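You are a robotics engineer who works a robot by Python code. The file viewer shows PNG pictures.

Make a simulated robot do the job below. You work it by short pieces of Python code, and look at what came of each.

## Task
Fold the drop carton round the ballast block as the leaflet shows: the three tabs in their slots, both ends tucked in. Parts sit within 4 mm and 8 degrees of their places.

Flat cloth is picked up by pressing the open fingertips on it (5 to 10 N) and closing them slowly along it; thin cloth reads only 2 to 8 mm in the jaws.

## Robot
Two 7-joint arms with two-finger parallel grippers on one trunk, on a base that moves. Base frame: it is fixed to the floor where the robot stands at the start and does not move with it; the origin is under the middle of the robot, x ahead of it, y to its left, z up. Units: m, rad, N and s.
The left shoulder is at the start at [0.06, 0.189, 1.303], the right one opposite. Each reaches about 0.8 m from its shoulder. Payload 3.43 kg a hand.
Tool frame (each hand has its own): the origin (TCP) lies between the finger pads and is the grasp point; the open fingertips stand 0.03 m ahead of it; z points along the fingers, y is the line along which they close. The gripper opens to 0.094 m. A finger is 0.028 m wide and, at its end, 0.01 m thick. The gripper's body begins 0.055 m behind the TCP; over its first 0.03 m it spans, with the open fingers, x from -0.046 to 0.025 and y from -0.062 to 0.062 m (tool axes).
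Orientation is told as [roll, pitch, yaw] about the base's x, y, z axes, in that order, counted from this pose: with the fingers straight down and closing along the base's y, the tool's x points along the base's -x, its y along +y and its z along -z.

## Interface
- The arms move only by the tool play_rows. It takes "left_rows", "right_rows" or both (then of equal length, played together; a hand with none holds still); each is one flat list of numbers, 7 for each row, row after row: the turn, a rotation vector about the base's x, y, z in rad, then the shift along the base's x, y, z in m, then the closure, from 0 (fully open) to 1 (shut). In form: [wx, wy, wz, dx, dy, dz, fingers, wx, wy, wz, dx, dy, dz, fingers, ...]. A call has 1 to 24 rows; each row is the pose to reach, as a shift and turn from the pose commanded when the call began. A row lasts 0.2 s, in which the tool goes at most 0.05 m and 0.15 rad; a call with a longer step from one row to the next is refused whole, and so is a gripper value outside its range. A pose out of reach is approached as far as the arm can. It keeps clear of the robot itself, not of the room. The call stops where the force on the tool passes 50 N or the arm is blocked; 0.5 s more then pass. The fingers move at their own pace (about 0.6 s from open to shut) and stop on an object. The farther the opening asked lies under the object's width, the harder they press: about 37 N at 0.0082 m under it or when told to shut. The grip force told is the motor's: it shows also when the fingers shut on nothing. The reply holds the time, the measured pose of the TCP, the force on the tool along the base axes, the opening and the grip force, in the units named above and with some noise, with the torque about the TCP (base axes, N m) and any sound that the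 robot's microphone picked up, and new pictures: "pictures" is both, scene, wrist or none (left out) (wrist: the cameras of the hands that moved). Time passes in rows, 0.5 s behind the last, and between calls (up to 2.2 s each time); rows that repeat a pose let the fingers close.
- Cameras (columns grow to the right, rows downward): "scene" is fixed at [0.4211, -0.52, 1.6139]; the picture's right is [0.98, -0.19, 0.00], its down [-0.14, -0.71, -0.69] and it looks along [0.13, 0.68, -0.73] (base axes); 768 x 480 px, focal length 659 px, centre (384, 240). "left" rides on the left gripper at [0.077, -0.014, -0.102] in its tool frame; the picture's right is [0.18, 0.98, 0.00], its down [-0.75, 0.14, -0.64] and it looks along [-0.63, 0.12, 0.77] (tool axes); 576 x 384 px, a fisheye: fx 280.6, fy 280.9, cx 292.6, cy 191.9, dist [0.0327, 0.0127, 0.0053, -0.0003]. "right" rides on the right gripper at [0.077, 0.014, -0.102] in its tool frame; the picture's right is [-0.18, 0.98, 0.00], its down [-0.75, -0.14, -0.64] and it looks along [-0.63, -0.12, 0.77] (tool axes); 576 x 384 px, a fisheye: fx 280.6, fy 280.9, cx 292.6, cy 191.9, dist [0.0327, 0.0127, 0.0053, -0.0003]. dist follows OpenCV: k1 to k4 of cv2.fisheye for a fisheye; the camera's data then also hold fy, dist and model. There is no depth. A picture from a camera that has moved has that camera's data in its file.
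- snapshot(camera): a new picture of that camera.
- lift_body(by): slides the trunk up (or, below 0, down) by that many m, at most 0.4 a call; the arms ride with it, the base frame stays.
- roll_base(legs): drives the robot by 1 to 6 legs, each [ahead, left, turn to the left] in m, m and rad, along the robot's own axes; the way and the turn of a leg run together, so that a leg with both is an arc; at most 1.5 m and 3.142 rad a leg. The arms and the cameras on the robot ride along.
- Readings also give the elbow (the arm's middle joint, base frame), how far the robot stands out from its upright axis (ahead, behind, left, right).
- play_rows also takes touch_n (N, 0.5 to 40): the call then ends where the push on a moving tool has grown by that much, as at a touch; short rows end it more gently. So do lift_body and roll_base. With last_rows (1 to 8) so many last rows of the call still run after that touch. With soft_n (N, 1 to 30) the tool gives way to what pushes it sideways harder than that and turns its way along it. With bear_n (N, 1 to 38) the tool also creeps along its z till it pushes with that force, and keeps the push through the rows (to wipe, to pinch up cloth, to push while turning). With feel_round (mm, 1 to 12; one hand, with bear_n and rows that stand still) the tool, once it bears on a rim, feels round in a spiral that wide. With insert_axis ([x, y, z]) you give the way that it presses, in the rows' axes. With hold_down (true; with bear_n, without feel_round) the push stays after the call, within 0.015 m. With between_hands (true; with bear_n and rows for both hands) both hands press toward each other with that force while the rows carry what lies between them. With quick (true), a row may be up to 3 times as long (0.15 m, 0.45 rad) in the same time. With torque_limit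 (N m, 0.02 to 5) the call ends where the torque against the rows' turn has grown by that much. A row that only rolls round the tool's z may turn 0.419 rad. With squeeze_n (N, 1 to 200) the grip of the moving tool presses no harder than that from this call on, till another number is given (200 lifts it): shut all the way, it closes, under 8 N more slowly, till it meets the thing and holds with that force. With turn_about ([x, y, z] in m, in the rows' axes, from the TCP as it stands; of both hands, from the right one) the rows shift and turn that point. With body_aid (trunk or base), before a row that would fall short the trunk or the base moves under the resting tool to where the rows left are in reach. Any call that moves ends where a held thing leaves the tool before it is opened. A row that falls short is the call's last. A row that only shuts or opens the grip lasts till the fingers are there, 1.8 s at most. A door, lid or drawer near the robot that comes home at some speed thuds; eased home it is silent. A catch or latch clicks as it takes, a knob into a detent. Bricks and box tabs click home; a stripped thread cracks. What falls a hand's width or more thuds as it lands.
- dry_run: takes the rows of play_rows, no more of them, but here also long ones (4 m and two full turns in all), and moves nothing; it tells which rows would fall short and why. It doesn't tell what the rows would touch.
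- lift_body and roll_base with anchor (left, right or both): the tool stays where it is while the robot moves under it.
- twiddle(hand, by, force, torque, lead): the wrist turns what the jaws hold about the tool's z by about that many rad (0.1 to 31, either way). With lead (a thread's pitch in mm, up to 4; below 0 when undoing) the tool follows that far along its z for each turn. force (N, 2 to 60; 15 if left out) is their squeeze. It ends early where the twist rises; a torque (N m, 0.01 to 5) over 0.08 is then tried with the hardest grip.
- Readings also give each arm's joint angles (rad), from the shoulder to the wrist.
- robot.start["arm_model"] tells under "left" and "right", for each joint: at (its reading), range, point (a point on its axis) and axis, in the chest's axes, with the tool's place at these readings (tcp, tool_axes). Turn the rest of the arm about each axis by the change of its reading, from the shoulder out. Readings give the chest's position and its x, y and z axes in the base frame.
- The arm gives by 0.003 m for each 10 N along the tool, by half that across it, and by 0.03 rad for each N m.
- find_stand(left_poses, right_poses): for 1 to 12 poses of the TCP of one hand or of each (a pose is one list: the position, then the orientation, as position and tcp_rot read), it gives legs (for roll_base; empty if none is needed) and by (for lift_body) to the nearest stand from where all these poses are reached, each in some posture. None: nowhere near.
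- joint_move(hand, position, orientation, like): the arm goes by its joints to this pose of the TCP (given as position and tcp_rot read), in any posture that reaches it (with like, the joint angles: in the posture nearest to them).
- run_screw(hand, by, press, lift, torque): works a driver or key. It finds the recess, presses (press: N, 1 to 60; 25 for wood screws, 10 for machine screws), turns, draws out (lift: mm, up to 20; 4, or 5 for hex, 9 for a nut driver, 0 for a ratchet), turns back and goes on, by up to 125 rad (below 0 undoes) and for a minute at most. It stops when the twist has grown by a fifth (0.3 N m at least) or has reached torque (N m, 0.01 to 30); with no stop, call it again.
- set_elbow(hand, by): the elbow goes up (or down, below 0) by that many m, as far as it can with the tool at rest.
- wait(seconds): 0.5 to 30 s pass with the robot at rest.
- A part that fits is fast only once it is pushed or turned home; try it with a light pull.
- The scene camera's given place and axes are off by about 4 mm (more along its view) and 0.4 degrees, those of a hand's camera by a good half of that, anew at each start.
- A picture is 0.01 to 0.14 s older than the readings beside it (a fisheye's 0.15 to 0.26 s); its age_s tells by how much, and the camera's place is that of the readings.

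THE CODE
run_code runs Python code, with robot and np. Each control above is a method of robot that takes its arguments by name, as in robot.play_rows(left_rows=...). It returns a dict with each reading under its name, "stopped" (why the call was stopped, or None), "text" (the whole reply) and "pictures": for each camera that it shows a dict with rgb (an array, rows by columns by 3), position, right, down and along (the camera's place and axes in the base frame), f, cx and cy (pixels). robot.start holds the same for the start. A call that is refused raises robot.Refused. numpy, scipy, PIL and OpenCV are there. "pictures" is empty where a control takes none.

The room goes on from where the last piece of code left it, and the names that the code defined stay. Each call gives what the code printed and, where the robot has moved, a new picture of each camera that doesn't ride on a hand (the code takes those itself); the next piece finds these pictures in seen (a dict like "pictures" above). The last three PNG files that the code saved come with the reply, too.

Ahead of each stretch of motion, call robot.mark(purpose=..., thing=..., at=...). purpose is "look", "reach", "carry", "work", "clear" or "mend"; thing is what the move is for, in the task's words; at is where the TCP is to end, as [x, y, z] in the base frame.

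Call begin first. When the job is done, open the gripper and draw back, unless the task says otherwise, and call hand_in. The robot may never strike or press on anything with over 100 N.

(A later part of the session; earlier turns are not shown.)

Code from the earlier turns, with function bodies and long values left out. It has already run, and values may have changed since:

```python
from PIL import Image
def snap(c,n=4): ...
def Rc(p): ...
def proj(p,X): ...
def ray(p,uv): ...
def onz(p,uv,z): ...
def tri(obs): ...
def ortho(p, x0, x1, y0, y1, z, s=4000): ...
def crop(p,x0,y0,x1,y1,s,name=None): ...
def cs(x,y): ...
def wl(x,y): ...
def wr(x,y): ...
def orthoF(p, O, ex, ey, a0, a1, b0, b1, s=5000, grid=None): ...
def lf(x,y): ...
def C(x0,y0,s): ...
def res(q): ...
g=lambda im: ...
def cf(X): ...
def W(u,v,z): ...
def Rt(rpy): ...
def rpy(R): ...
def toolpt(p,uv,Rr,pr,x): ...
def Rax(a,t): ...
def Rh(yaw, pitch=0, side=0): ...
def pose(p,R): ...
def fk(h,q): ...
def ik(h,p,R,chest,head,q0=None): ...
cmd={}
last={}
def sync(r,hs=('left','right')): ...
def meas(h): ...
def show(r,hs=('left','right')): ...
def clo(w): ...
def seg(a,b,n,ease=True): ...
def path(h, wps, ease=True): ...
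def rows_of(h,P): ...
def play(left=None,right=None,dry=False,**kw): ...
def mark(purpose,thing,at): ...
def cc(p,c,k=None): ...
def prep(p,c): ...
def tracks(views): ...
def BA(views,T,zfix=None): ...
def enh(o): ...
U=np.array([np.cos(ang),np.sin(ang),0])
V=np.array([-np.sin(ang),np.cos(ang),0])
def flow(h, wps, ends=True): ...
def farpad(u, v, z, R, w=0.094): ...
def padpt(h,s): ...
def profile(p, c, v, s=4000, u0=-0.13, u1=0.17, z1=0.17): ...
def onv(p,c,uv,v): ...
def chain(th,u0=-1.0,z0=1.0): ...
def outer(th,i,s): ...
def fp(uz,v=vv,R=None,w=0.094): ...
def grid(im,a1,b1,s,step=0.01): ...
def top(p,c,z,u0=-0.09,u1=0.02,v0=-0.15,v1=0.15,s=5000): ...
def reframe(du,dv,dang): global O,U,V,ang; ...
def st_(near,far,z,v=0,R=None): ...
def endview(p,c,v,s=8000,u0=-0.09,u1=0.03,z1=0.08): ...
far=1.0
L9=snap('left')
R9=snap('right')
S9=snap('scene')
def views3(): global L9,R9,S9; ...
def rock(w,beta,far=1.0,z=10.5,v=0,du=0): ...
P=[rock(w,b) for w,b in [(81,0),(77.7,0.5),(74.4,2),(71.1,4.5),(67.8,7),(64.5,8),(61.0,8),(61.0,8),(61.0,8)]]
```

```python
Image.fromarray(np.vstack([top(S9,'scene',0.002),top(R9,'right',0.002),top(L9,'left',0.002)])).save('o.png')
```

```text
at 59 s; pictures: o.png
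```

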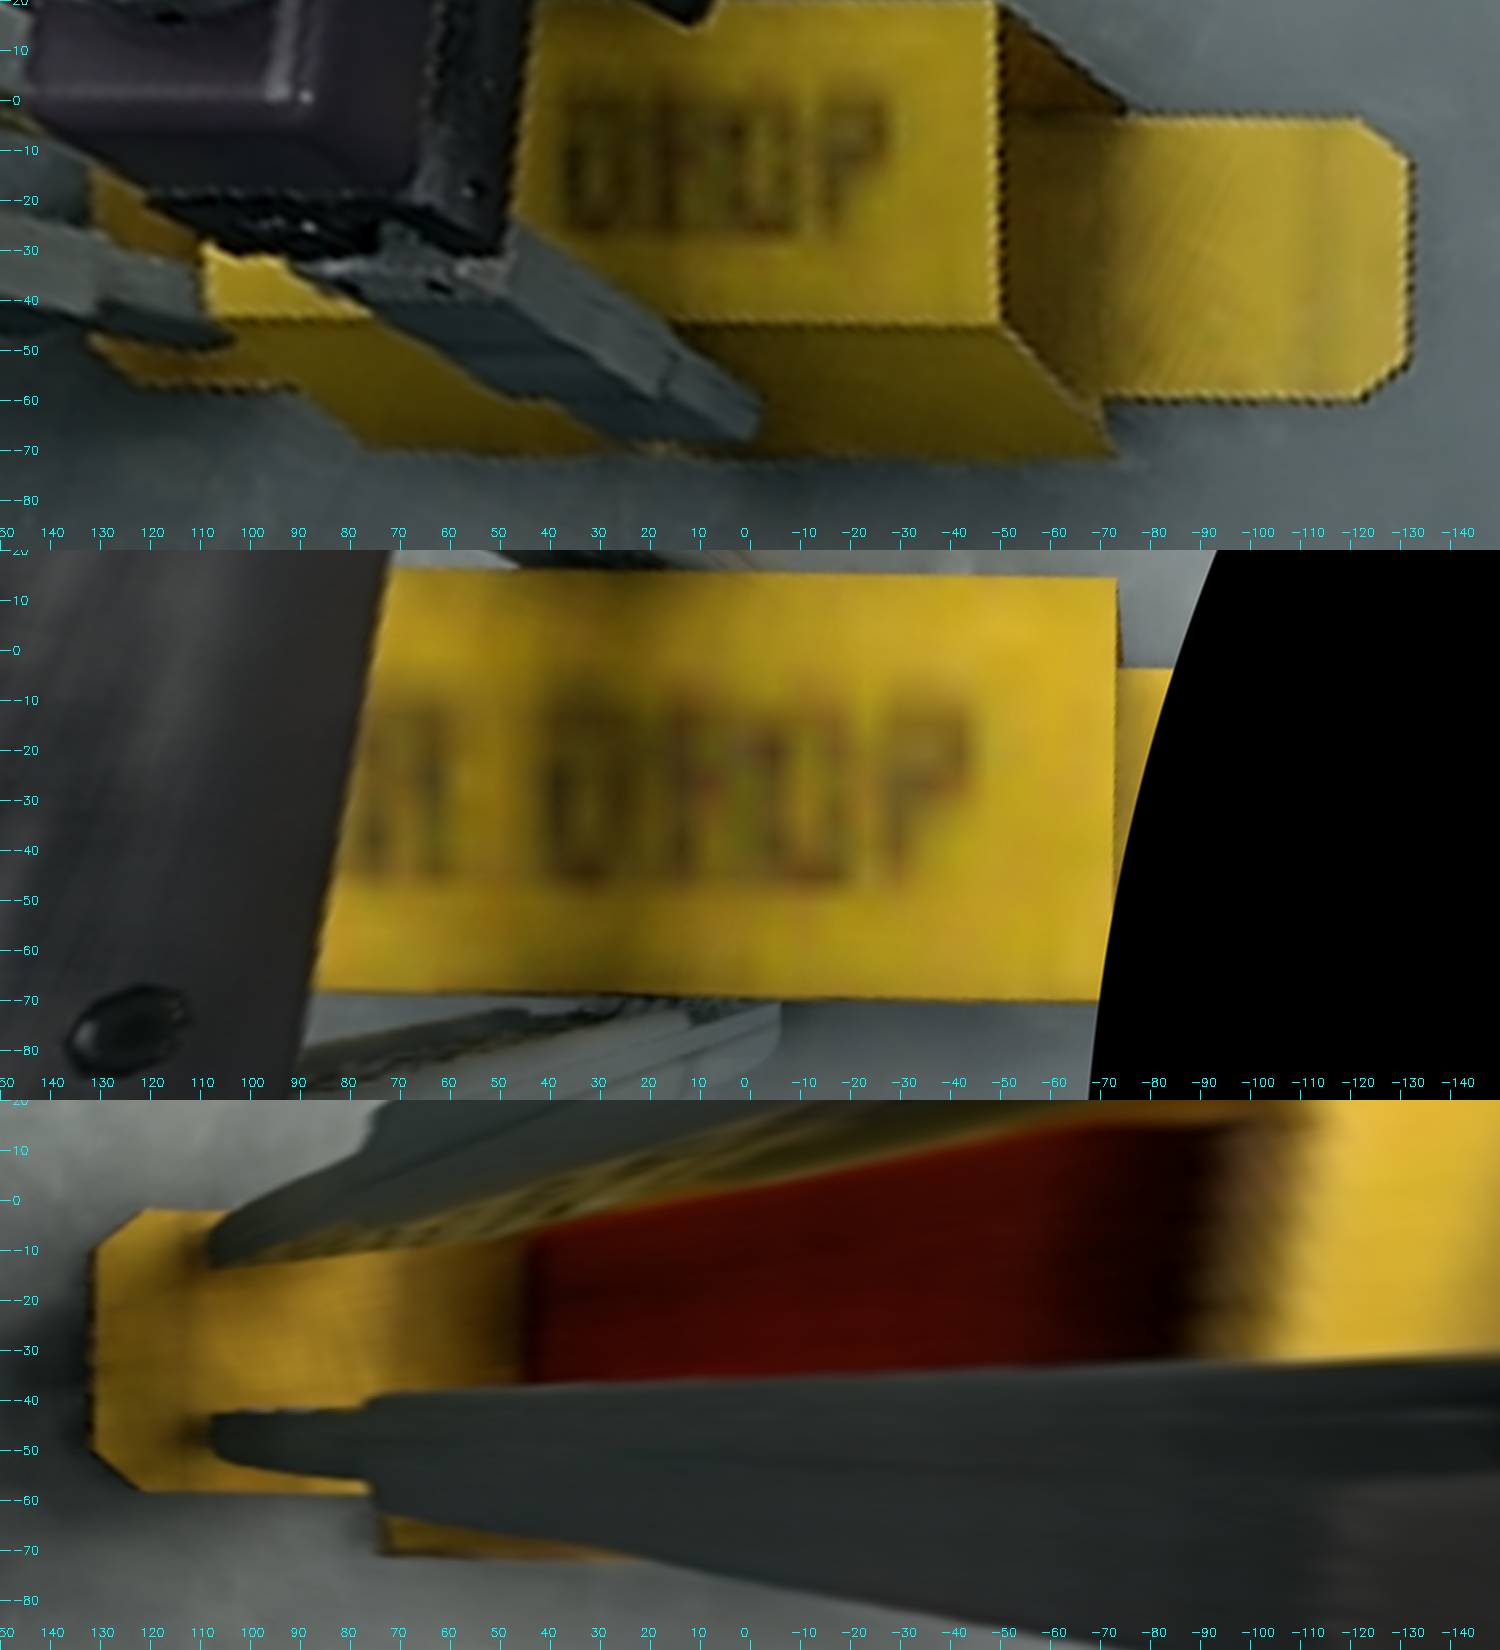

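```python
reframe(-0.0016,0,-0.45);RS=Rh(90,0)
P=[rock(w,b,far=1.8) for w,b in [(67.2,8.5),(67.2,9.5),(67.2,11.5),(67.2,13.5),(67.2,15),(67.2,15),(67.2,15)]]
mark('mend','drop carton',P[-1][0])
r=play(right=P)
print(padpt('right',-1),padpt('right',1),last['right_joint angles'])
views3()
```

```text
t 60.5 stopped: None
  > right joints allow a turn about the tool's z of: [4.189, -1.571]
  > stops so far: 1, the hardest at 53 N
  left uvz mm [-26.8 113.2  34.5] err [ 0.4  0.8 -0.1] [0.1 0.1 0. ] F [-2.6  0.9 11.9] M [-0.02  0.1   0.08] w 0.0265 gf 0.0
  right uvz mm [-19.6   0.1  46.4] err [ 0.9  0.1 -1. ] [ 0.   0.4 -0.2] F [-0.1 -1.4  0.5] M [-0.02  0.04 -0.05] w 0.068 gf 2.7
[ 5.2 -0.   8.4] [-60.4   0.3  26.5] [-0.403, 0.908, 0.403, 1.433, 0.18, 0.653, -1.309]
at 61 s; pictures: scene, r.png, p.png, l.png
```

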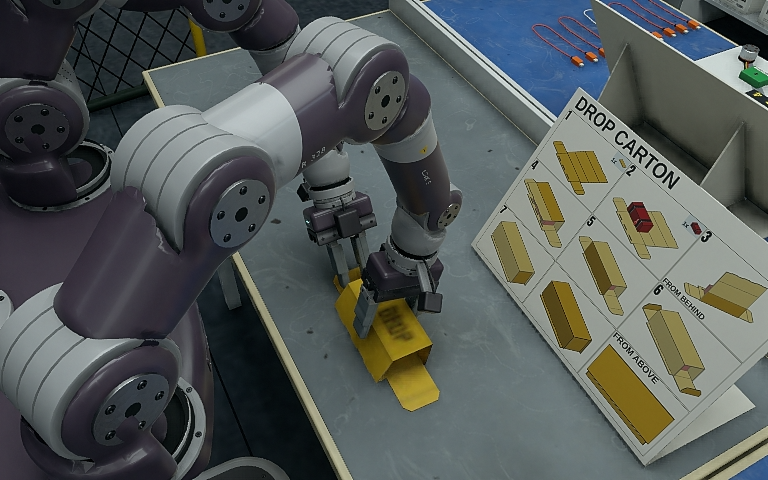

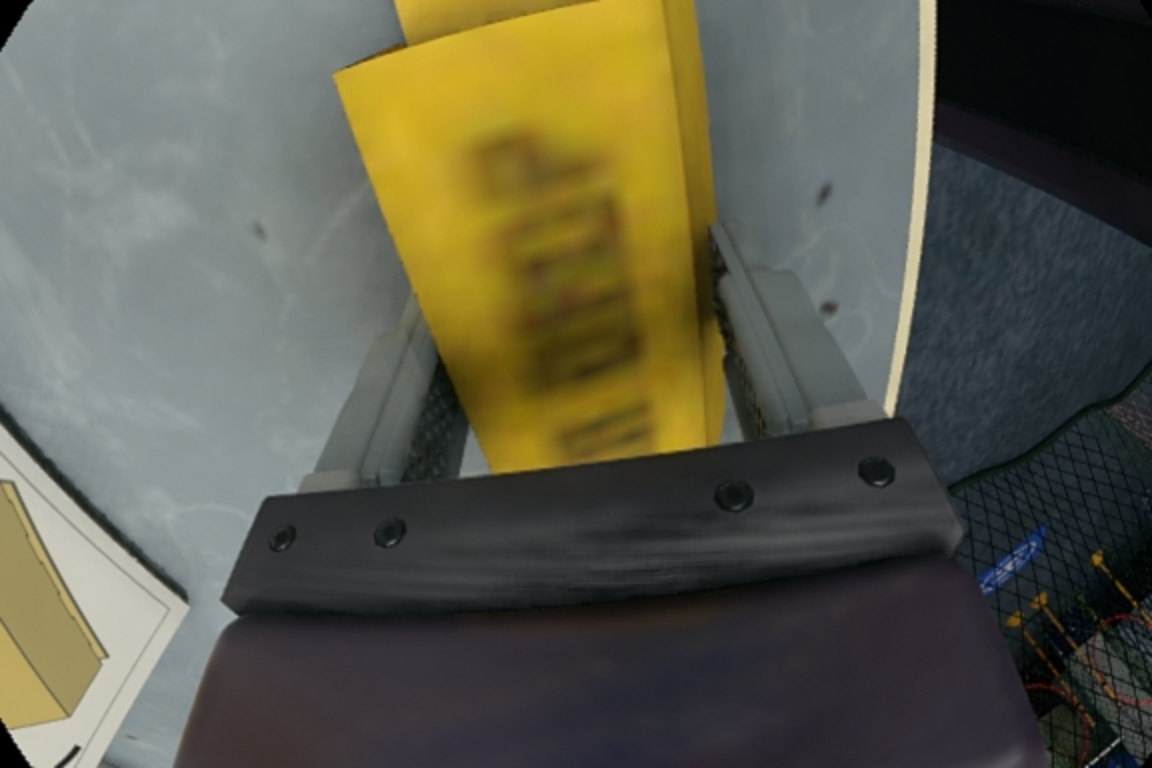

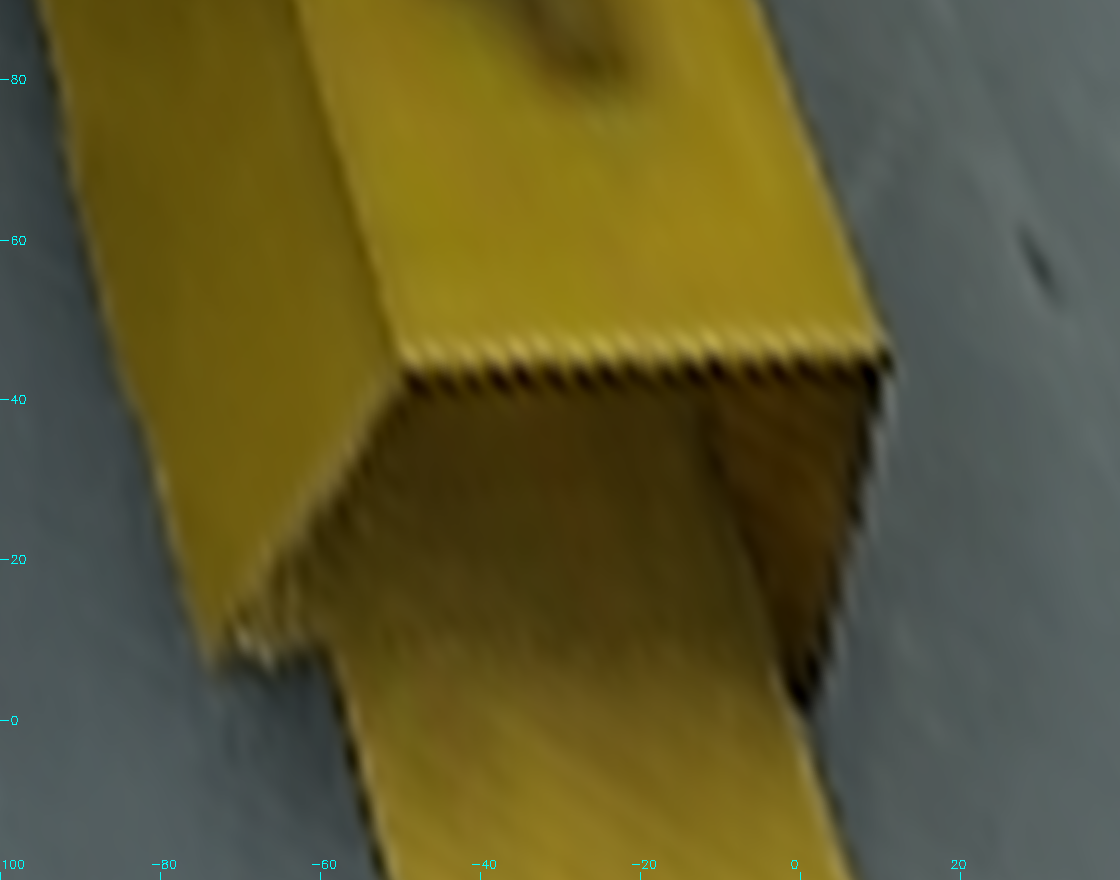

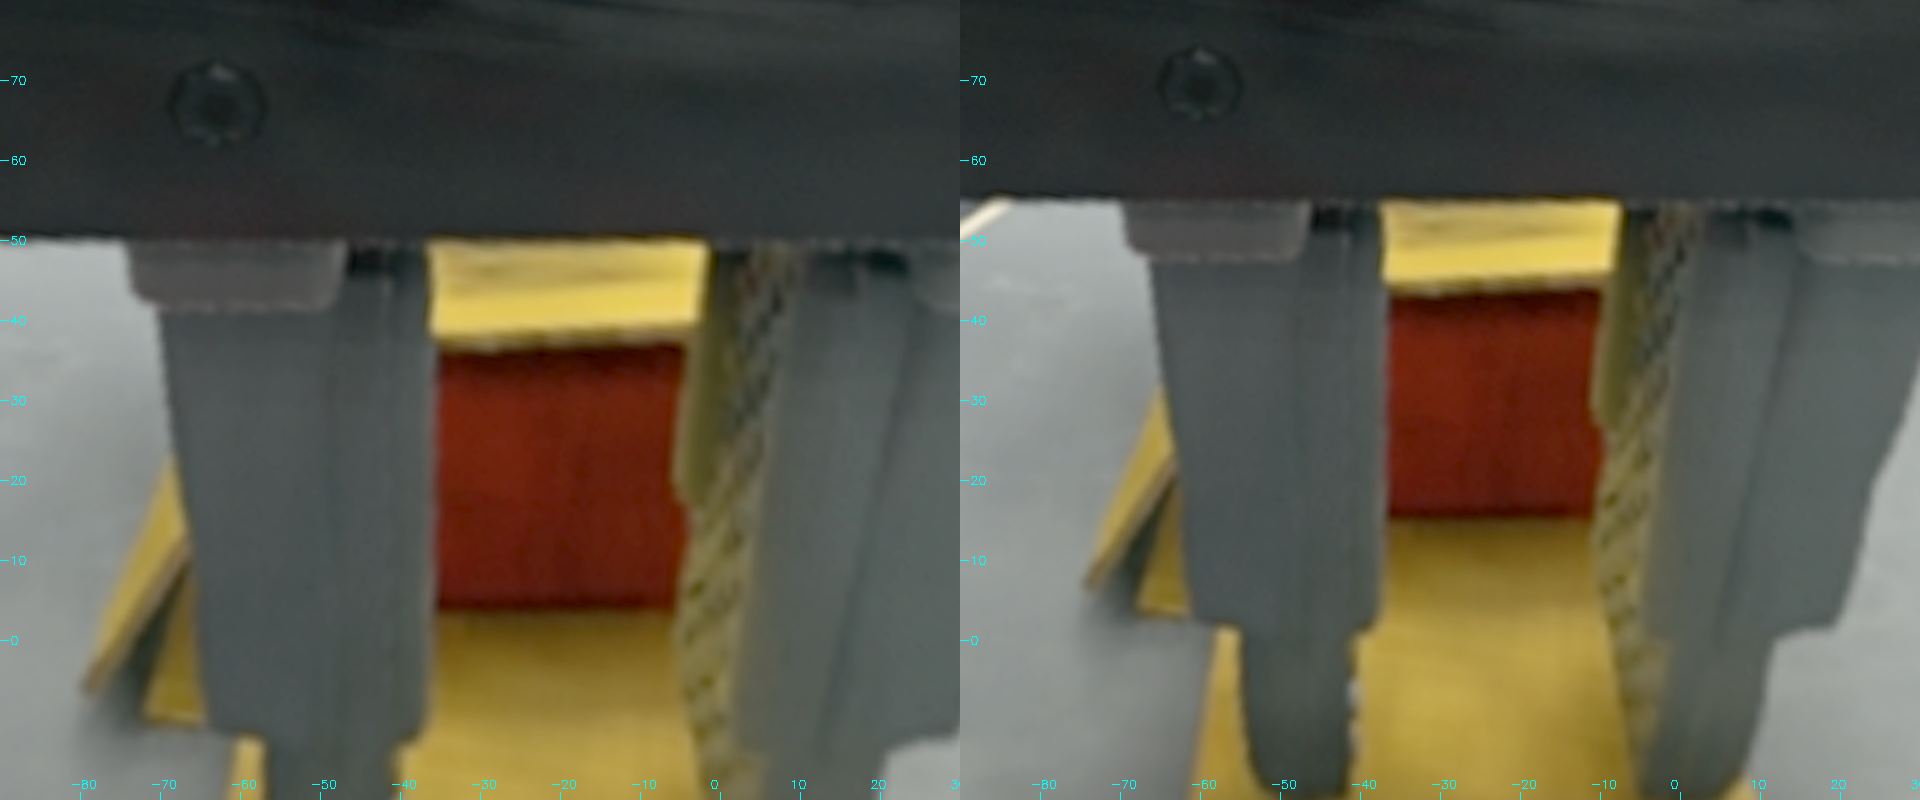

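```python
def nearpose(nu,nz,beta,w,v=0,wa=None):
    R=Rax(V,beta)@RS;wa=w+0.8 if wa is None else wa
    return [W(nu/1000,v/1000,nz/1000)-R@np.array([0,wa/2000,0.030]),R,clo(w/1000)]
sync(last,['right'])
P=[nearpose(*a) for a in [(-61,27.3,11,70.4),(-61.5,28.0,6,70.4),(-62.1,28.8,1,70.4),(-62.9,29.4,-3,70.4),(-63.3,30.4,-2.5,67.3),(-63.3,30.6,-2.5,67.3),(-63.3,30.6,-2.5,67.3)]]
mark('work','drop carton',P[-1][0])
r=play(right=P)
print(padpt('right',-1),padpt('right',1),last['right_joint angles'])
views3()
```

```text
t 62.0 stopped: None
  > right joints allow a turn about the tool's z of: [4.014, -2.094]
  > stops so far: 1, the hardest at 53 N
  left uvz mm [-26.8 113.2  34.5] err [ 0.4  0.8 -0.1] [ 0.1  0.2 -0.1] F [-2.1  1.  12.2] M [-0.04  0.09  0.03] w 0.0265 gf 0.2
  right uvz mm [-30.   -1.7  63. ] err [ 0.6 -1.7  0.9] [ 0.1 -0.4  0.1] F [-0.1  0.2 -0.4] M [0.04 0.01 0.  ] w 0.0671 gf 0.6
[ 5.1 -1.6 34.7] [-62.   -1.7  31.4] [-0.485, 0.668, 0.545, 1.689, -0.113, 0.194, -0.962]
at 62 s; pictures: scene, r.png, p.png, l.png
```

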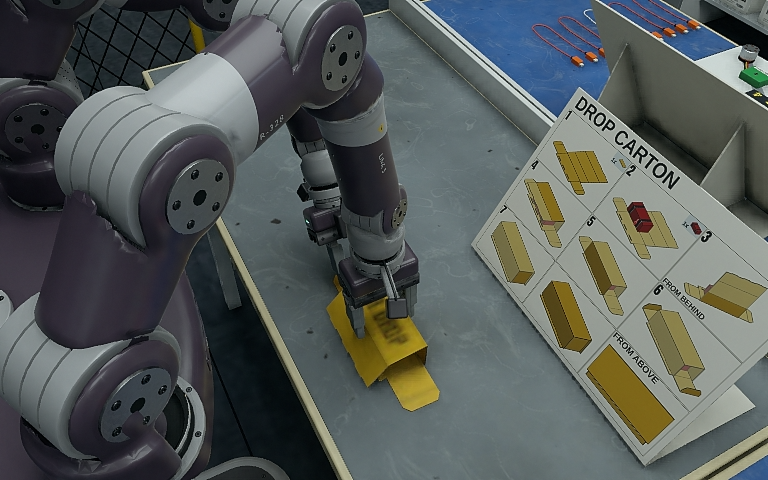

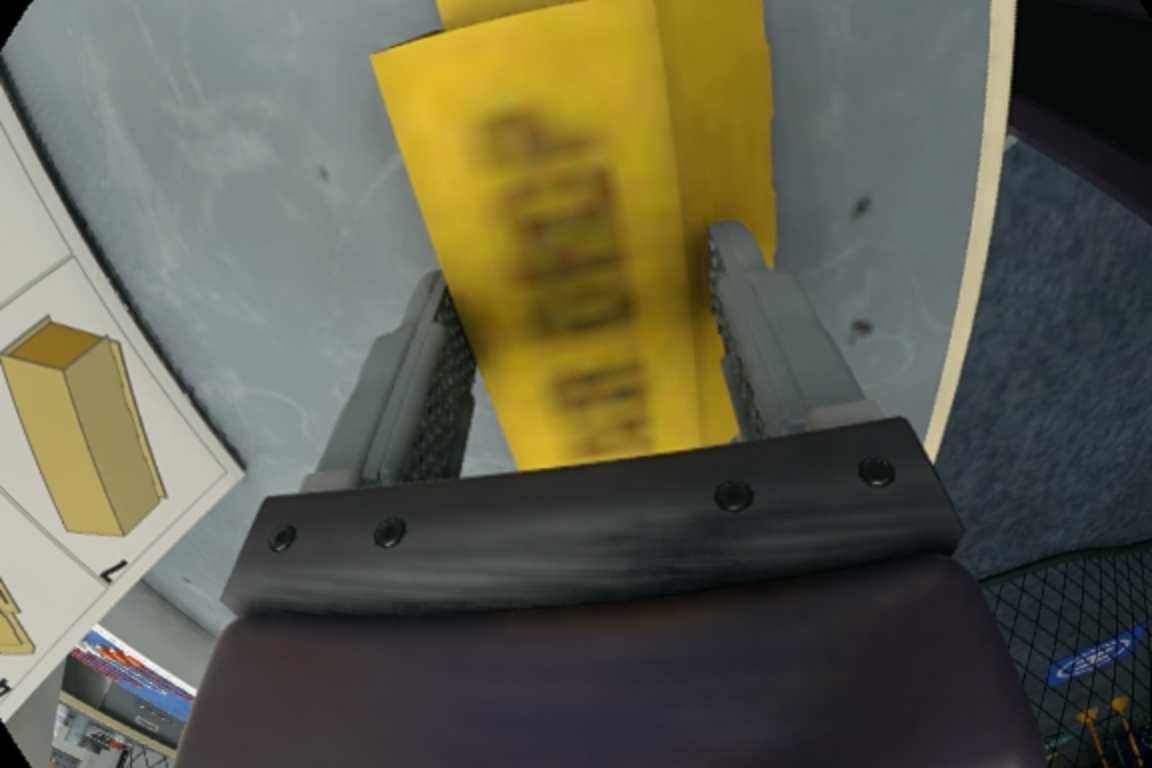

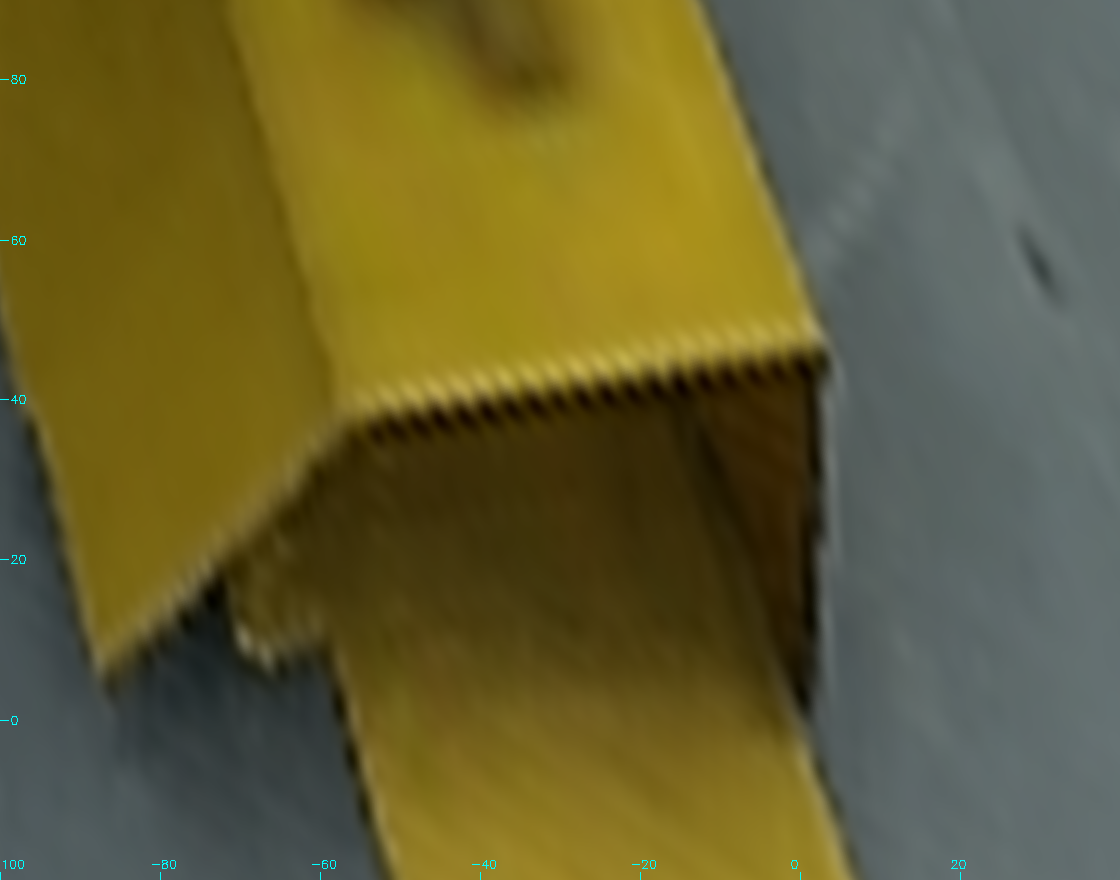

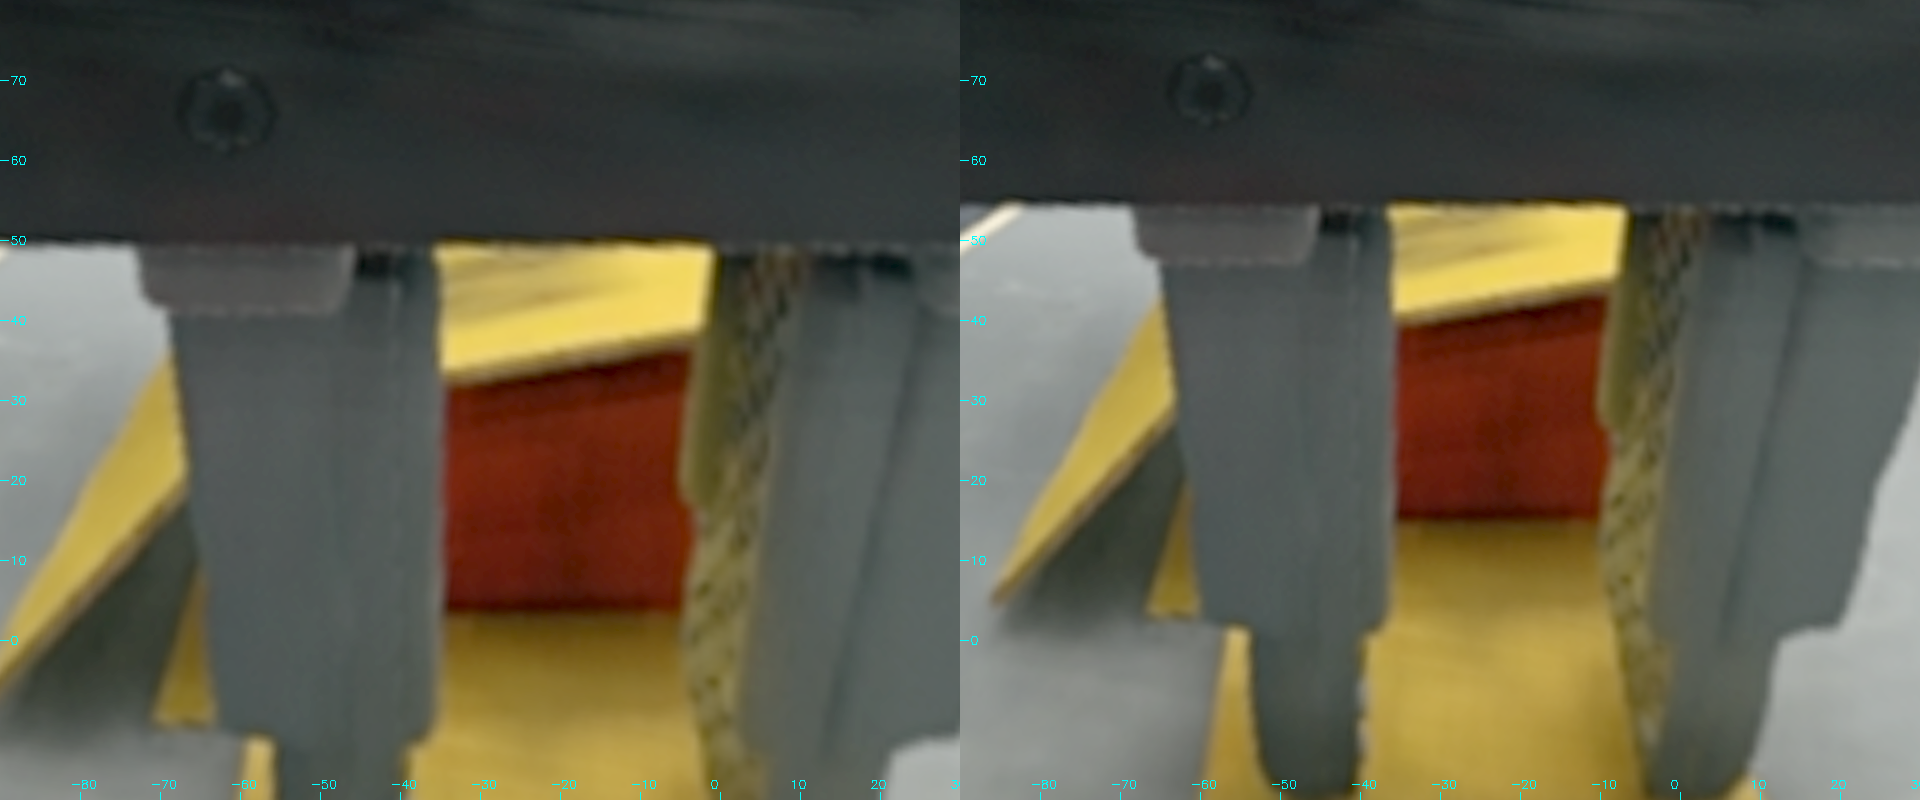

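```python
def straddle(nu,nz,beta,cu,under=0.5,cz=48.3):
    b=np.radians(beta);wa=(cu-nu)*np.cos(b)-(cz-nz)*np.sin(b)
    return nearpose(nu,nz,beta,wa-under,0,wa)
sync(last,['right'])
P=[straddle(*a) for a in [(-69,29,-5,4),(-76,23,-7,3),(-82,17,-9,2),(-85.3,12.5,-10,1),(-81,12.3,-10,.7,1),(-77.5,12.8,-9.7,.7,1.2),(-74,13.6,-9.3,.7,1.2),(-70.5,14.6,-8.7,.7,1.2),(-66.5,15.6,-8,.7,3),(-66.5,15.6,-8,.7,3),(-66.5,15.6,-8,.7,3),(-66.5,15.6,-8,.7,3)]]
print([round(94*(1-p[2]),1) for p in P])
mark('mend','drop carton',P[-1][0])
r=play(right=P,squeeze_n=10)
print(padpt('right',-1),padpt('right',1),last['right_joint angles'])
views3()
```

```text
[73.9, 81.0, 87.4, 90.7, 85.7, 81.9, 78.1, 74.3, 68.1, 68.1, 68.1, 68.1]
t 64.5 stopped: None
  > right joints allow a turn about the tool's z of: [3.84, -4.189]
  > stops so far: 1, the hardest at 53 N
  left uvz mm [-26.8 113.2  34.5] err [ 0.4  0.8 -0.1] [ 0.1  0.1 -0.2] F [-0.8 -0.9 11.6] M [-0.07  0.1   0.03] w 0.0265 gf 0.3
  right uvz mm [-38.1   0.8  51.2] err [-2.6  0.8  0.9] [ 0.2  0.9 -0.1] F [-1.7  2.   8.4] M [ 0.08  0.39 -0.01] w 0.0793 gf 6.7
[ 5.   0.8 26.3] [-73.7   1.   16.5] [-0.52, 0.564, 0.775, 1.592, -0.527, 0.119, -0.517]
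at 65 s; pictures: scene, r.png, p.png, l.png
```

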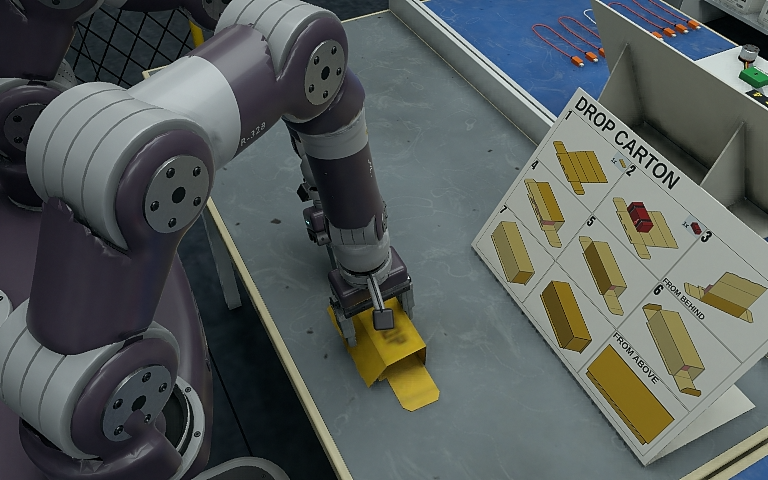

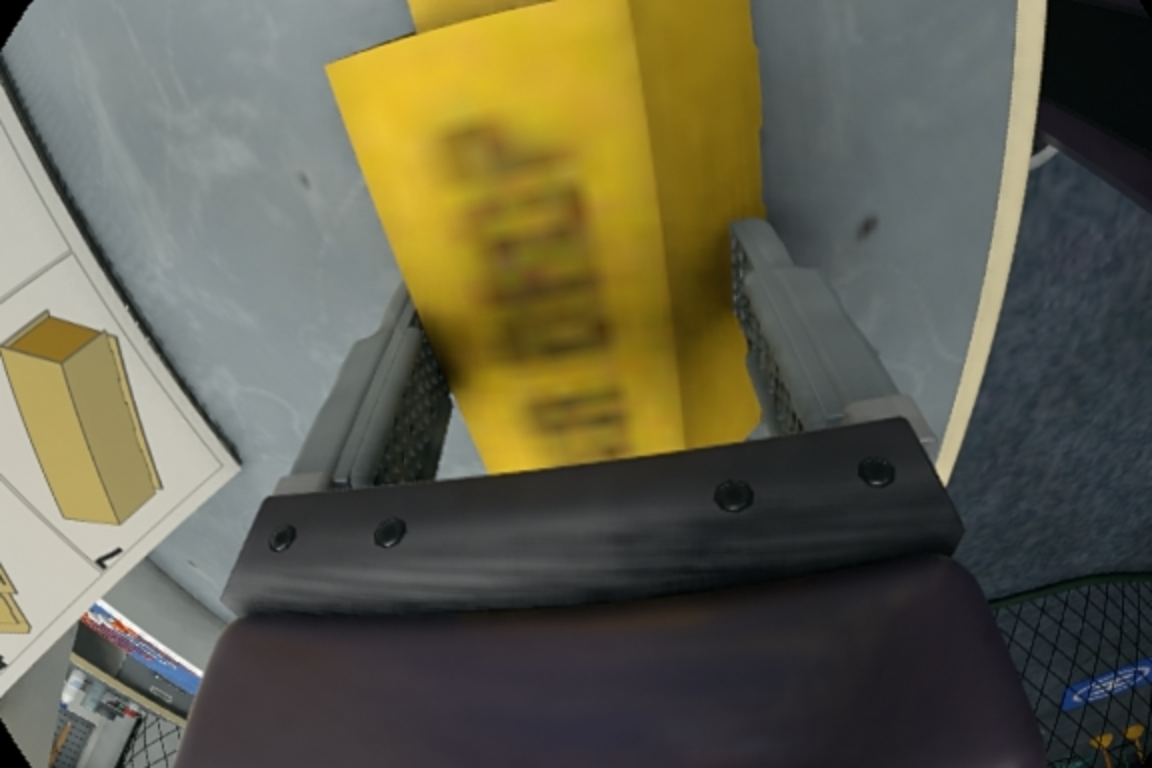

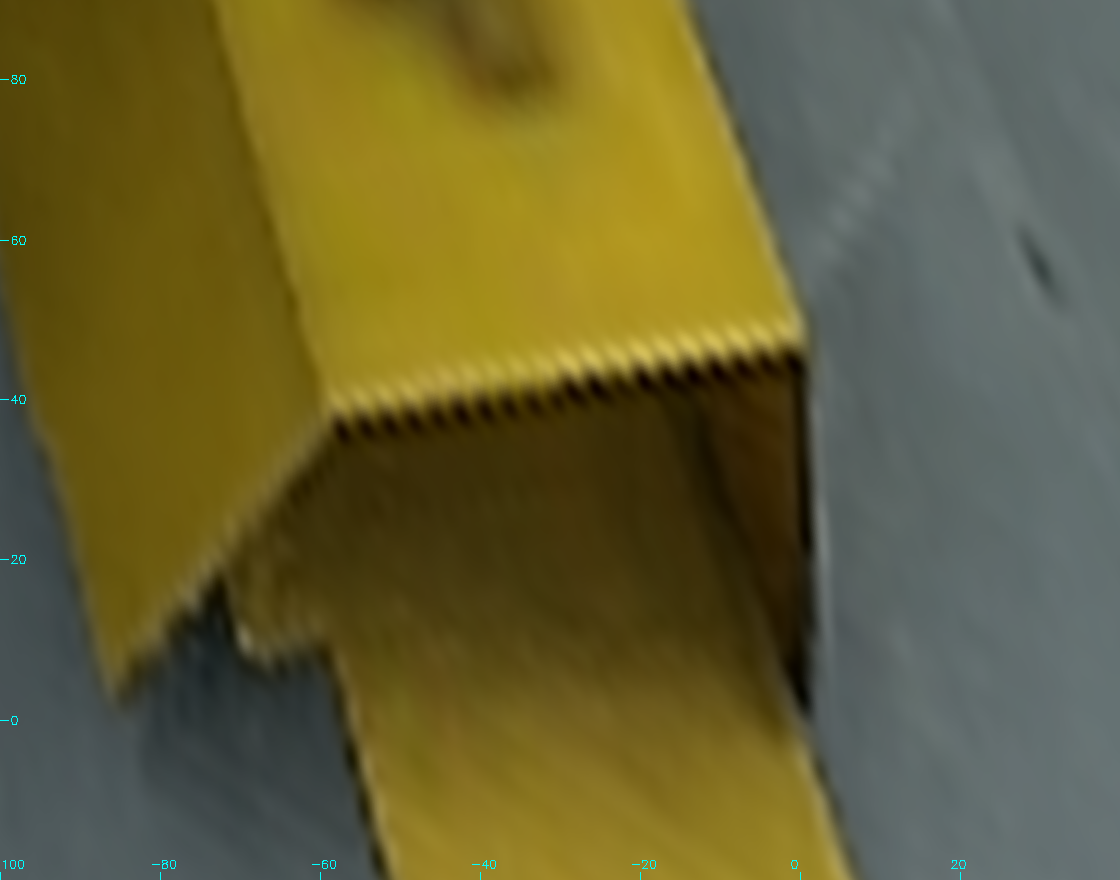

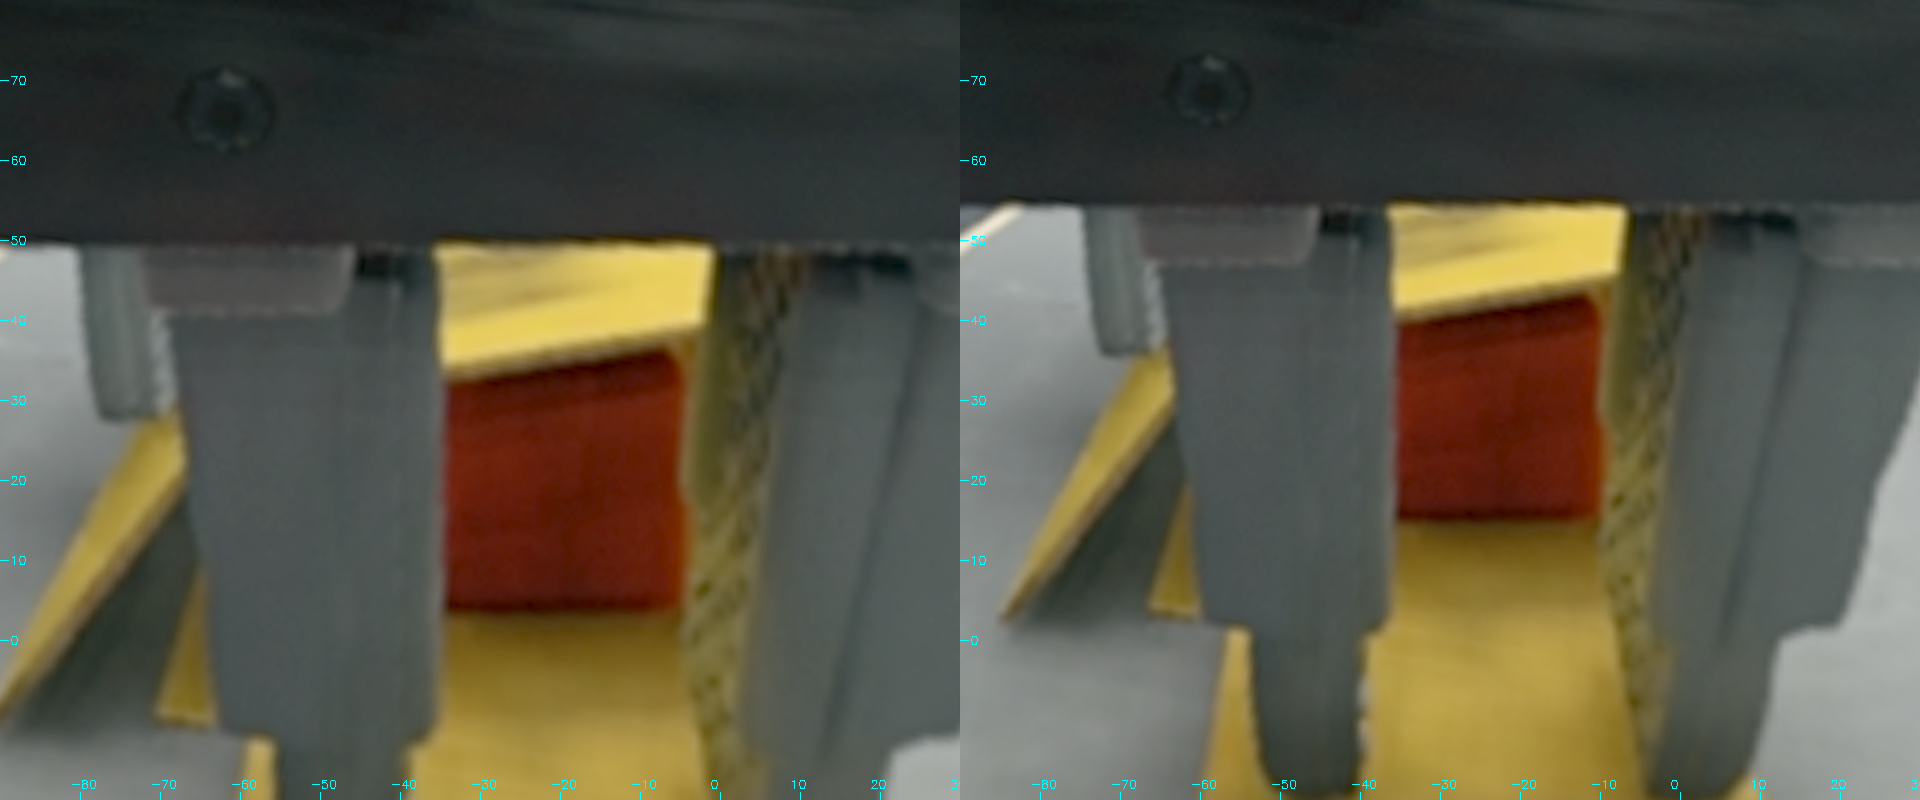

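```python
P=[straddle(*a) for a in [(-68,18,-6.5,0,4),(-67,19.5,-5.5,0,4),(-66.3,20.5,-4.7,0,3),(-66.3,20.5,-4.7,0,3),(-66.3,20.5,-4.7,0,3),(-66.3,20.5,-4.7,0,3)]]
g=clo(0.0648)
for p in P: p[2]=g
mark('work','drop carton',P[-1][0])
r=play(right=P,squeeze_n=20)
print(padpt('right',-1),padpt('right',1),last['right_joint angles'])
views3()
```

```text
t 65.8 stopped: None
  > right joints allow a turn about the tool's z of: [3.84, -2.793]
  > stops so far: 1, the hardest at 53 N
  left uvz mm [-26.9 113.1  34.5] err [ 0.4  0.7 -0.1] [ 0.1  0.1 -0.1] F [-3.3  0.8 12.6] M [-0.02  0.06 -0.04] w 0.0265 gf 0.4
  right uvz mm [-36.8   1.9  53.3] err [-2.2  1.9  0.1] [ 0.1  1.  -0.1] F [ 1.1 -0.7  8.9] M [ 0.01  0.64 -0.28] w 0.0727 gf 16.8
[ 1.3  1.9 25.7] [-71.2   2.1  21. ] [-0.504, 0.719, 0.49, 1.747, -0.241, 0.131, -0.812]
at 66 s; pictures: scene, r.png, p.png, l.png
```

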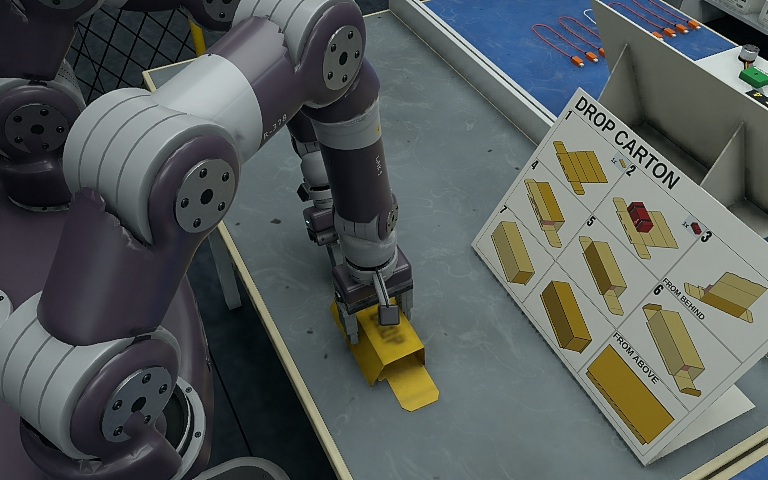

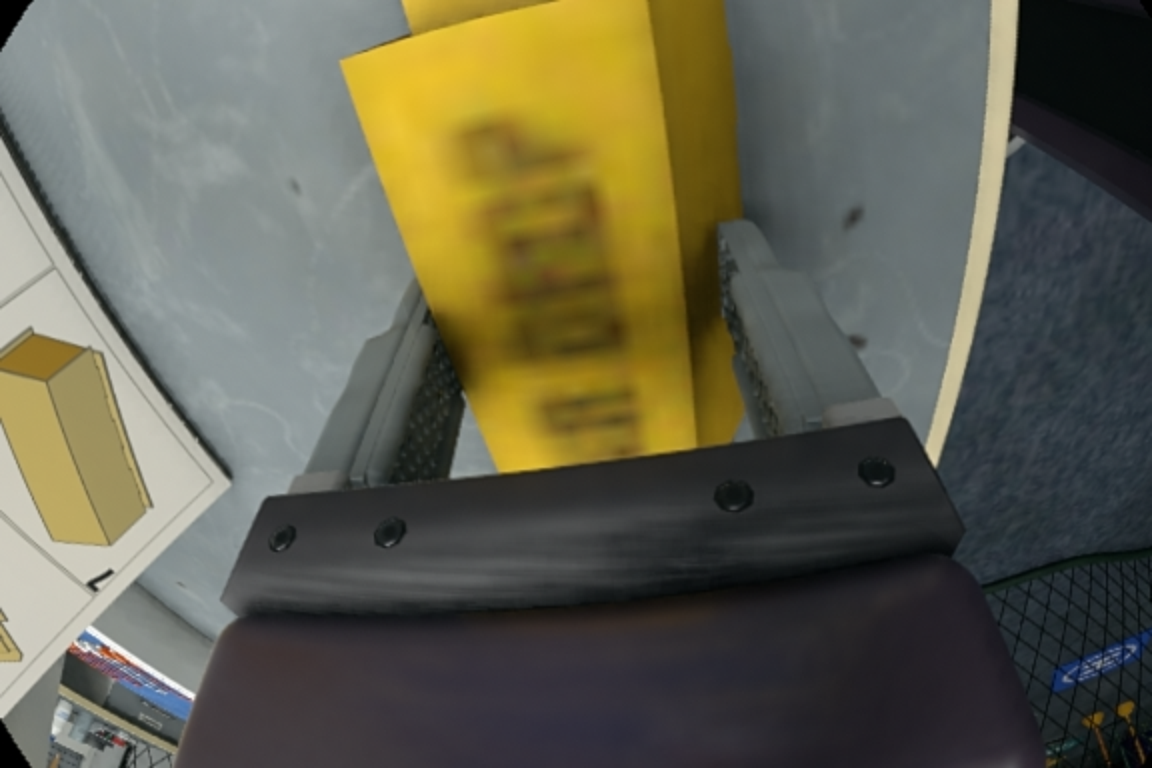

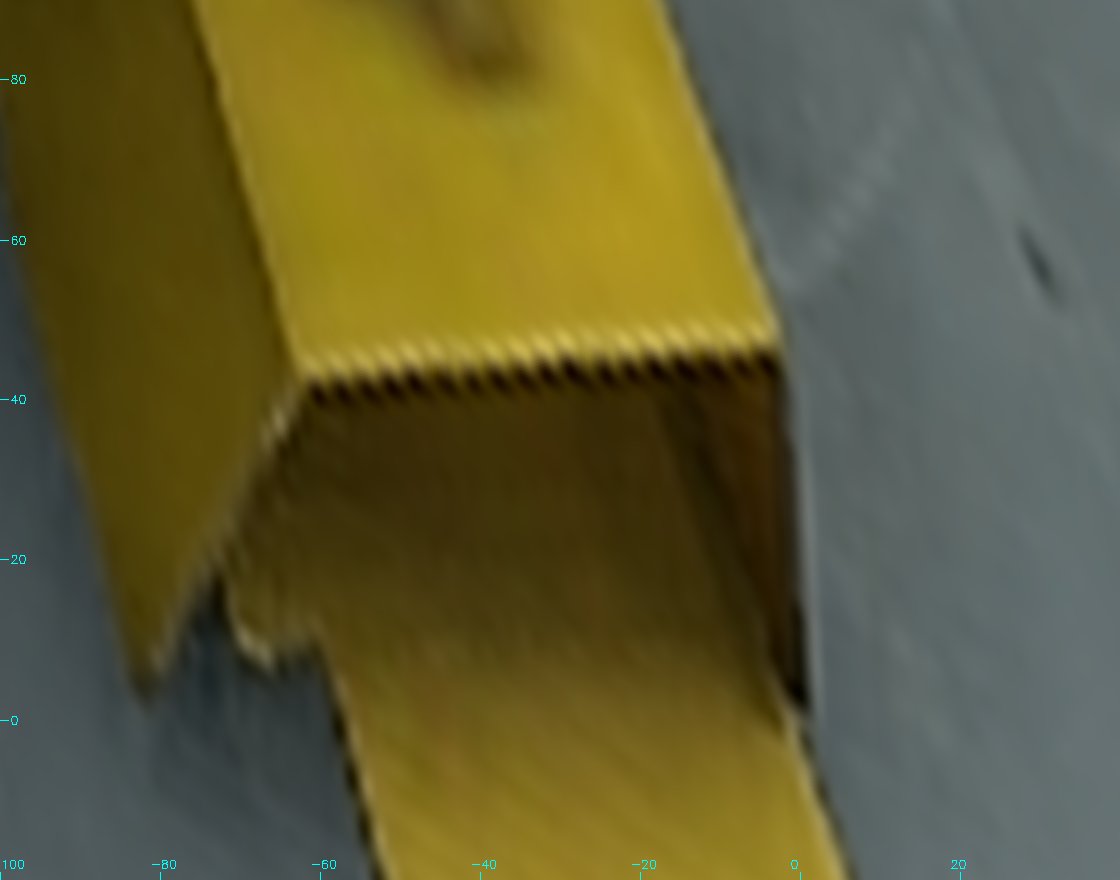

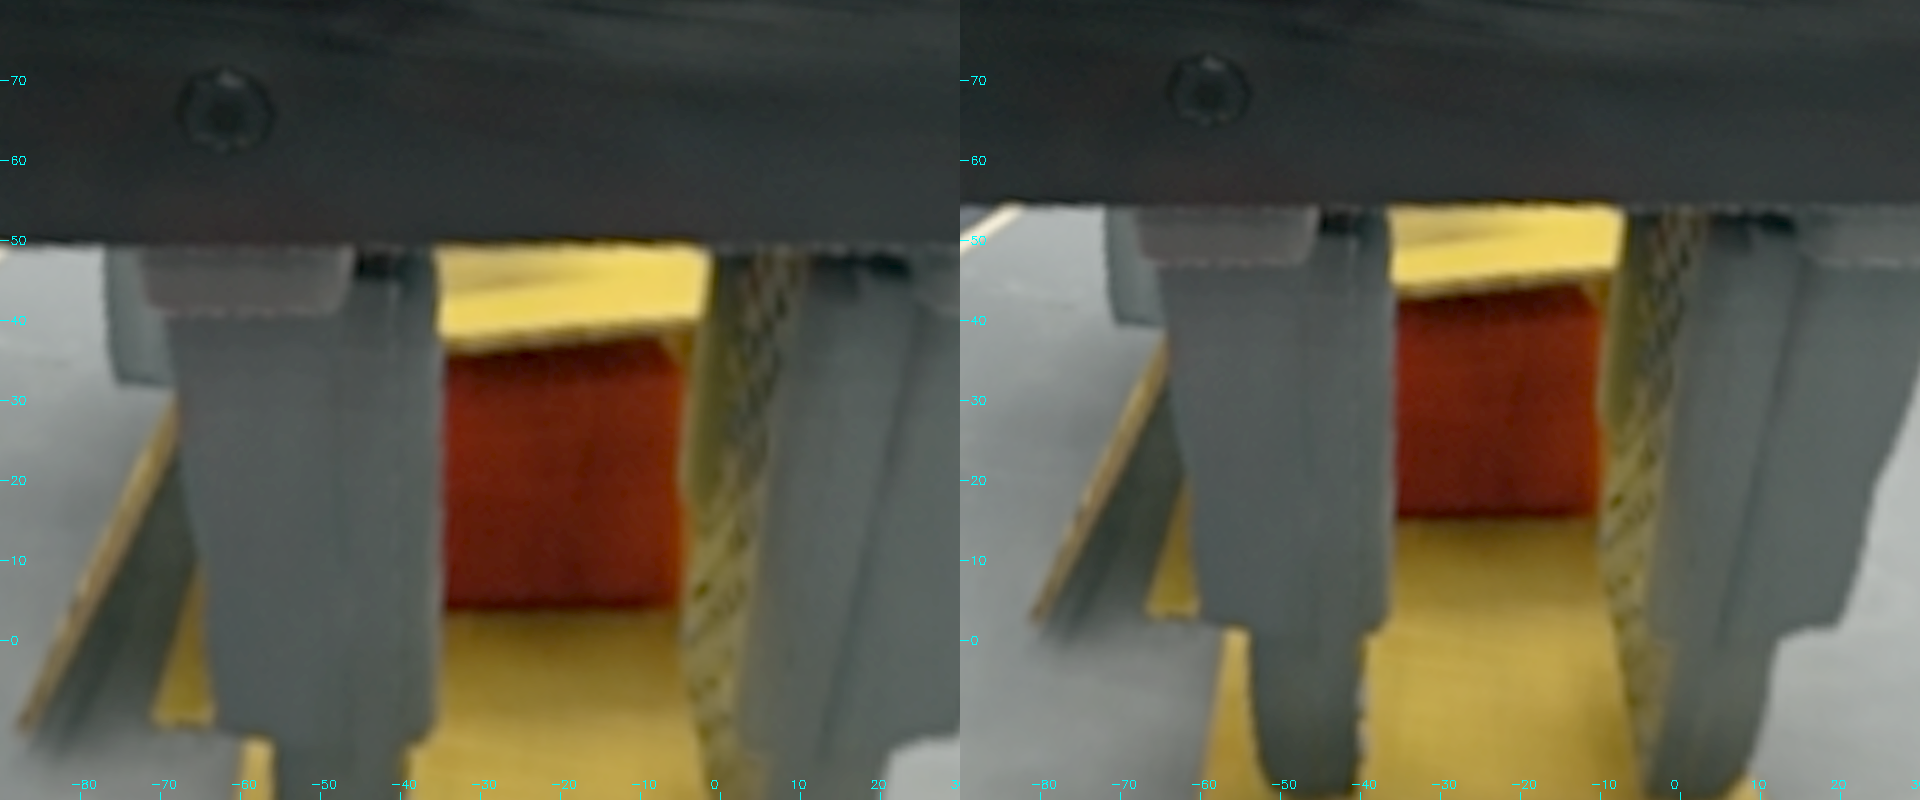

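```python
def farpose(cu,beta,wa,g,hc=22.5,cz=48.3,v=0):
    R=Rax(V,beta)@RS
    return [W(cu/1000,v/1000,cz/1000)-R@np.array([0,-wa/2000,0.030-hc/1000]),R,g]
g=clo(0.057)
print(cf(farpose(0,-4.7,68,g)[0]),cf(cmd['right'][0]))
P=[farpose(1.5,b,wa,g,hc=23.3) for b,wa in [(-3.3,69),(-2,68),(-0.7,67),(0.6,66.3),(1.8,66),(3,65.5),(4,65),(4.5,64),(4.5,63),(4.5,63),(4.5,63),(4.5,63)]]
mark('work','drop carton',P[-1][0])
r=play(right=P,squeeze_n=10)
print(padpt('right',-1),padpt('right',1),last['right_joint angles'])
views3()
```

```text
[-3.45002100e-02  1.80776696e-17  5.29888711e-02] [-3.46956062e-02 -5.82553626e-18  5.31995729e-02]
t 68.3 stopped: None
  > right joints allow a turn about the tool's z of: [4.189, -1.745]
  > stops so far: 1, the hardest at 53 N
  left uvz mm [-26.9 113.   34.5] err [ 0.4  0.6 -0.1] [ 0.1  0.2 -0.3] F [-2.7  1.  12. ] M [-0.02  0.08 -0.12] w 0.0265 gf 0.3
  right uvz mm [-27.7   0.4  56.6] err [ 1.6  0.4 -0.9] [-0.1 -0.1 -0.4] F [ 4.7 -0.7 -1.3] M [-0.07 -0.17 -0.26] w 0.0654 gf 7.7
[ 2.6  0.1 24.2] [-62.6   0.6  29.2] [-0.457, 0.81, 0.367, 1.688, 0.103, 0.346, -1.192]
at 68 s; pictures: scene, r.png, p.png, l.png
```

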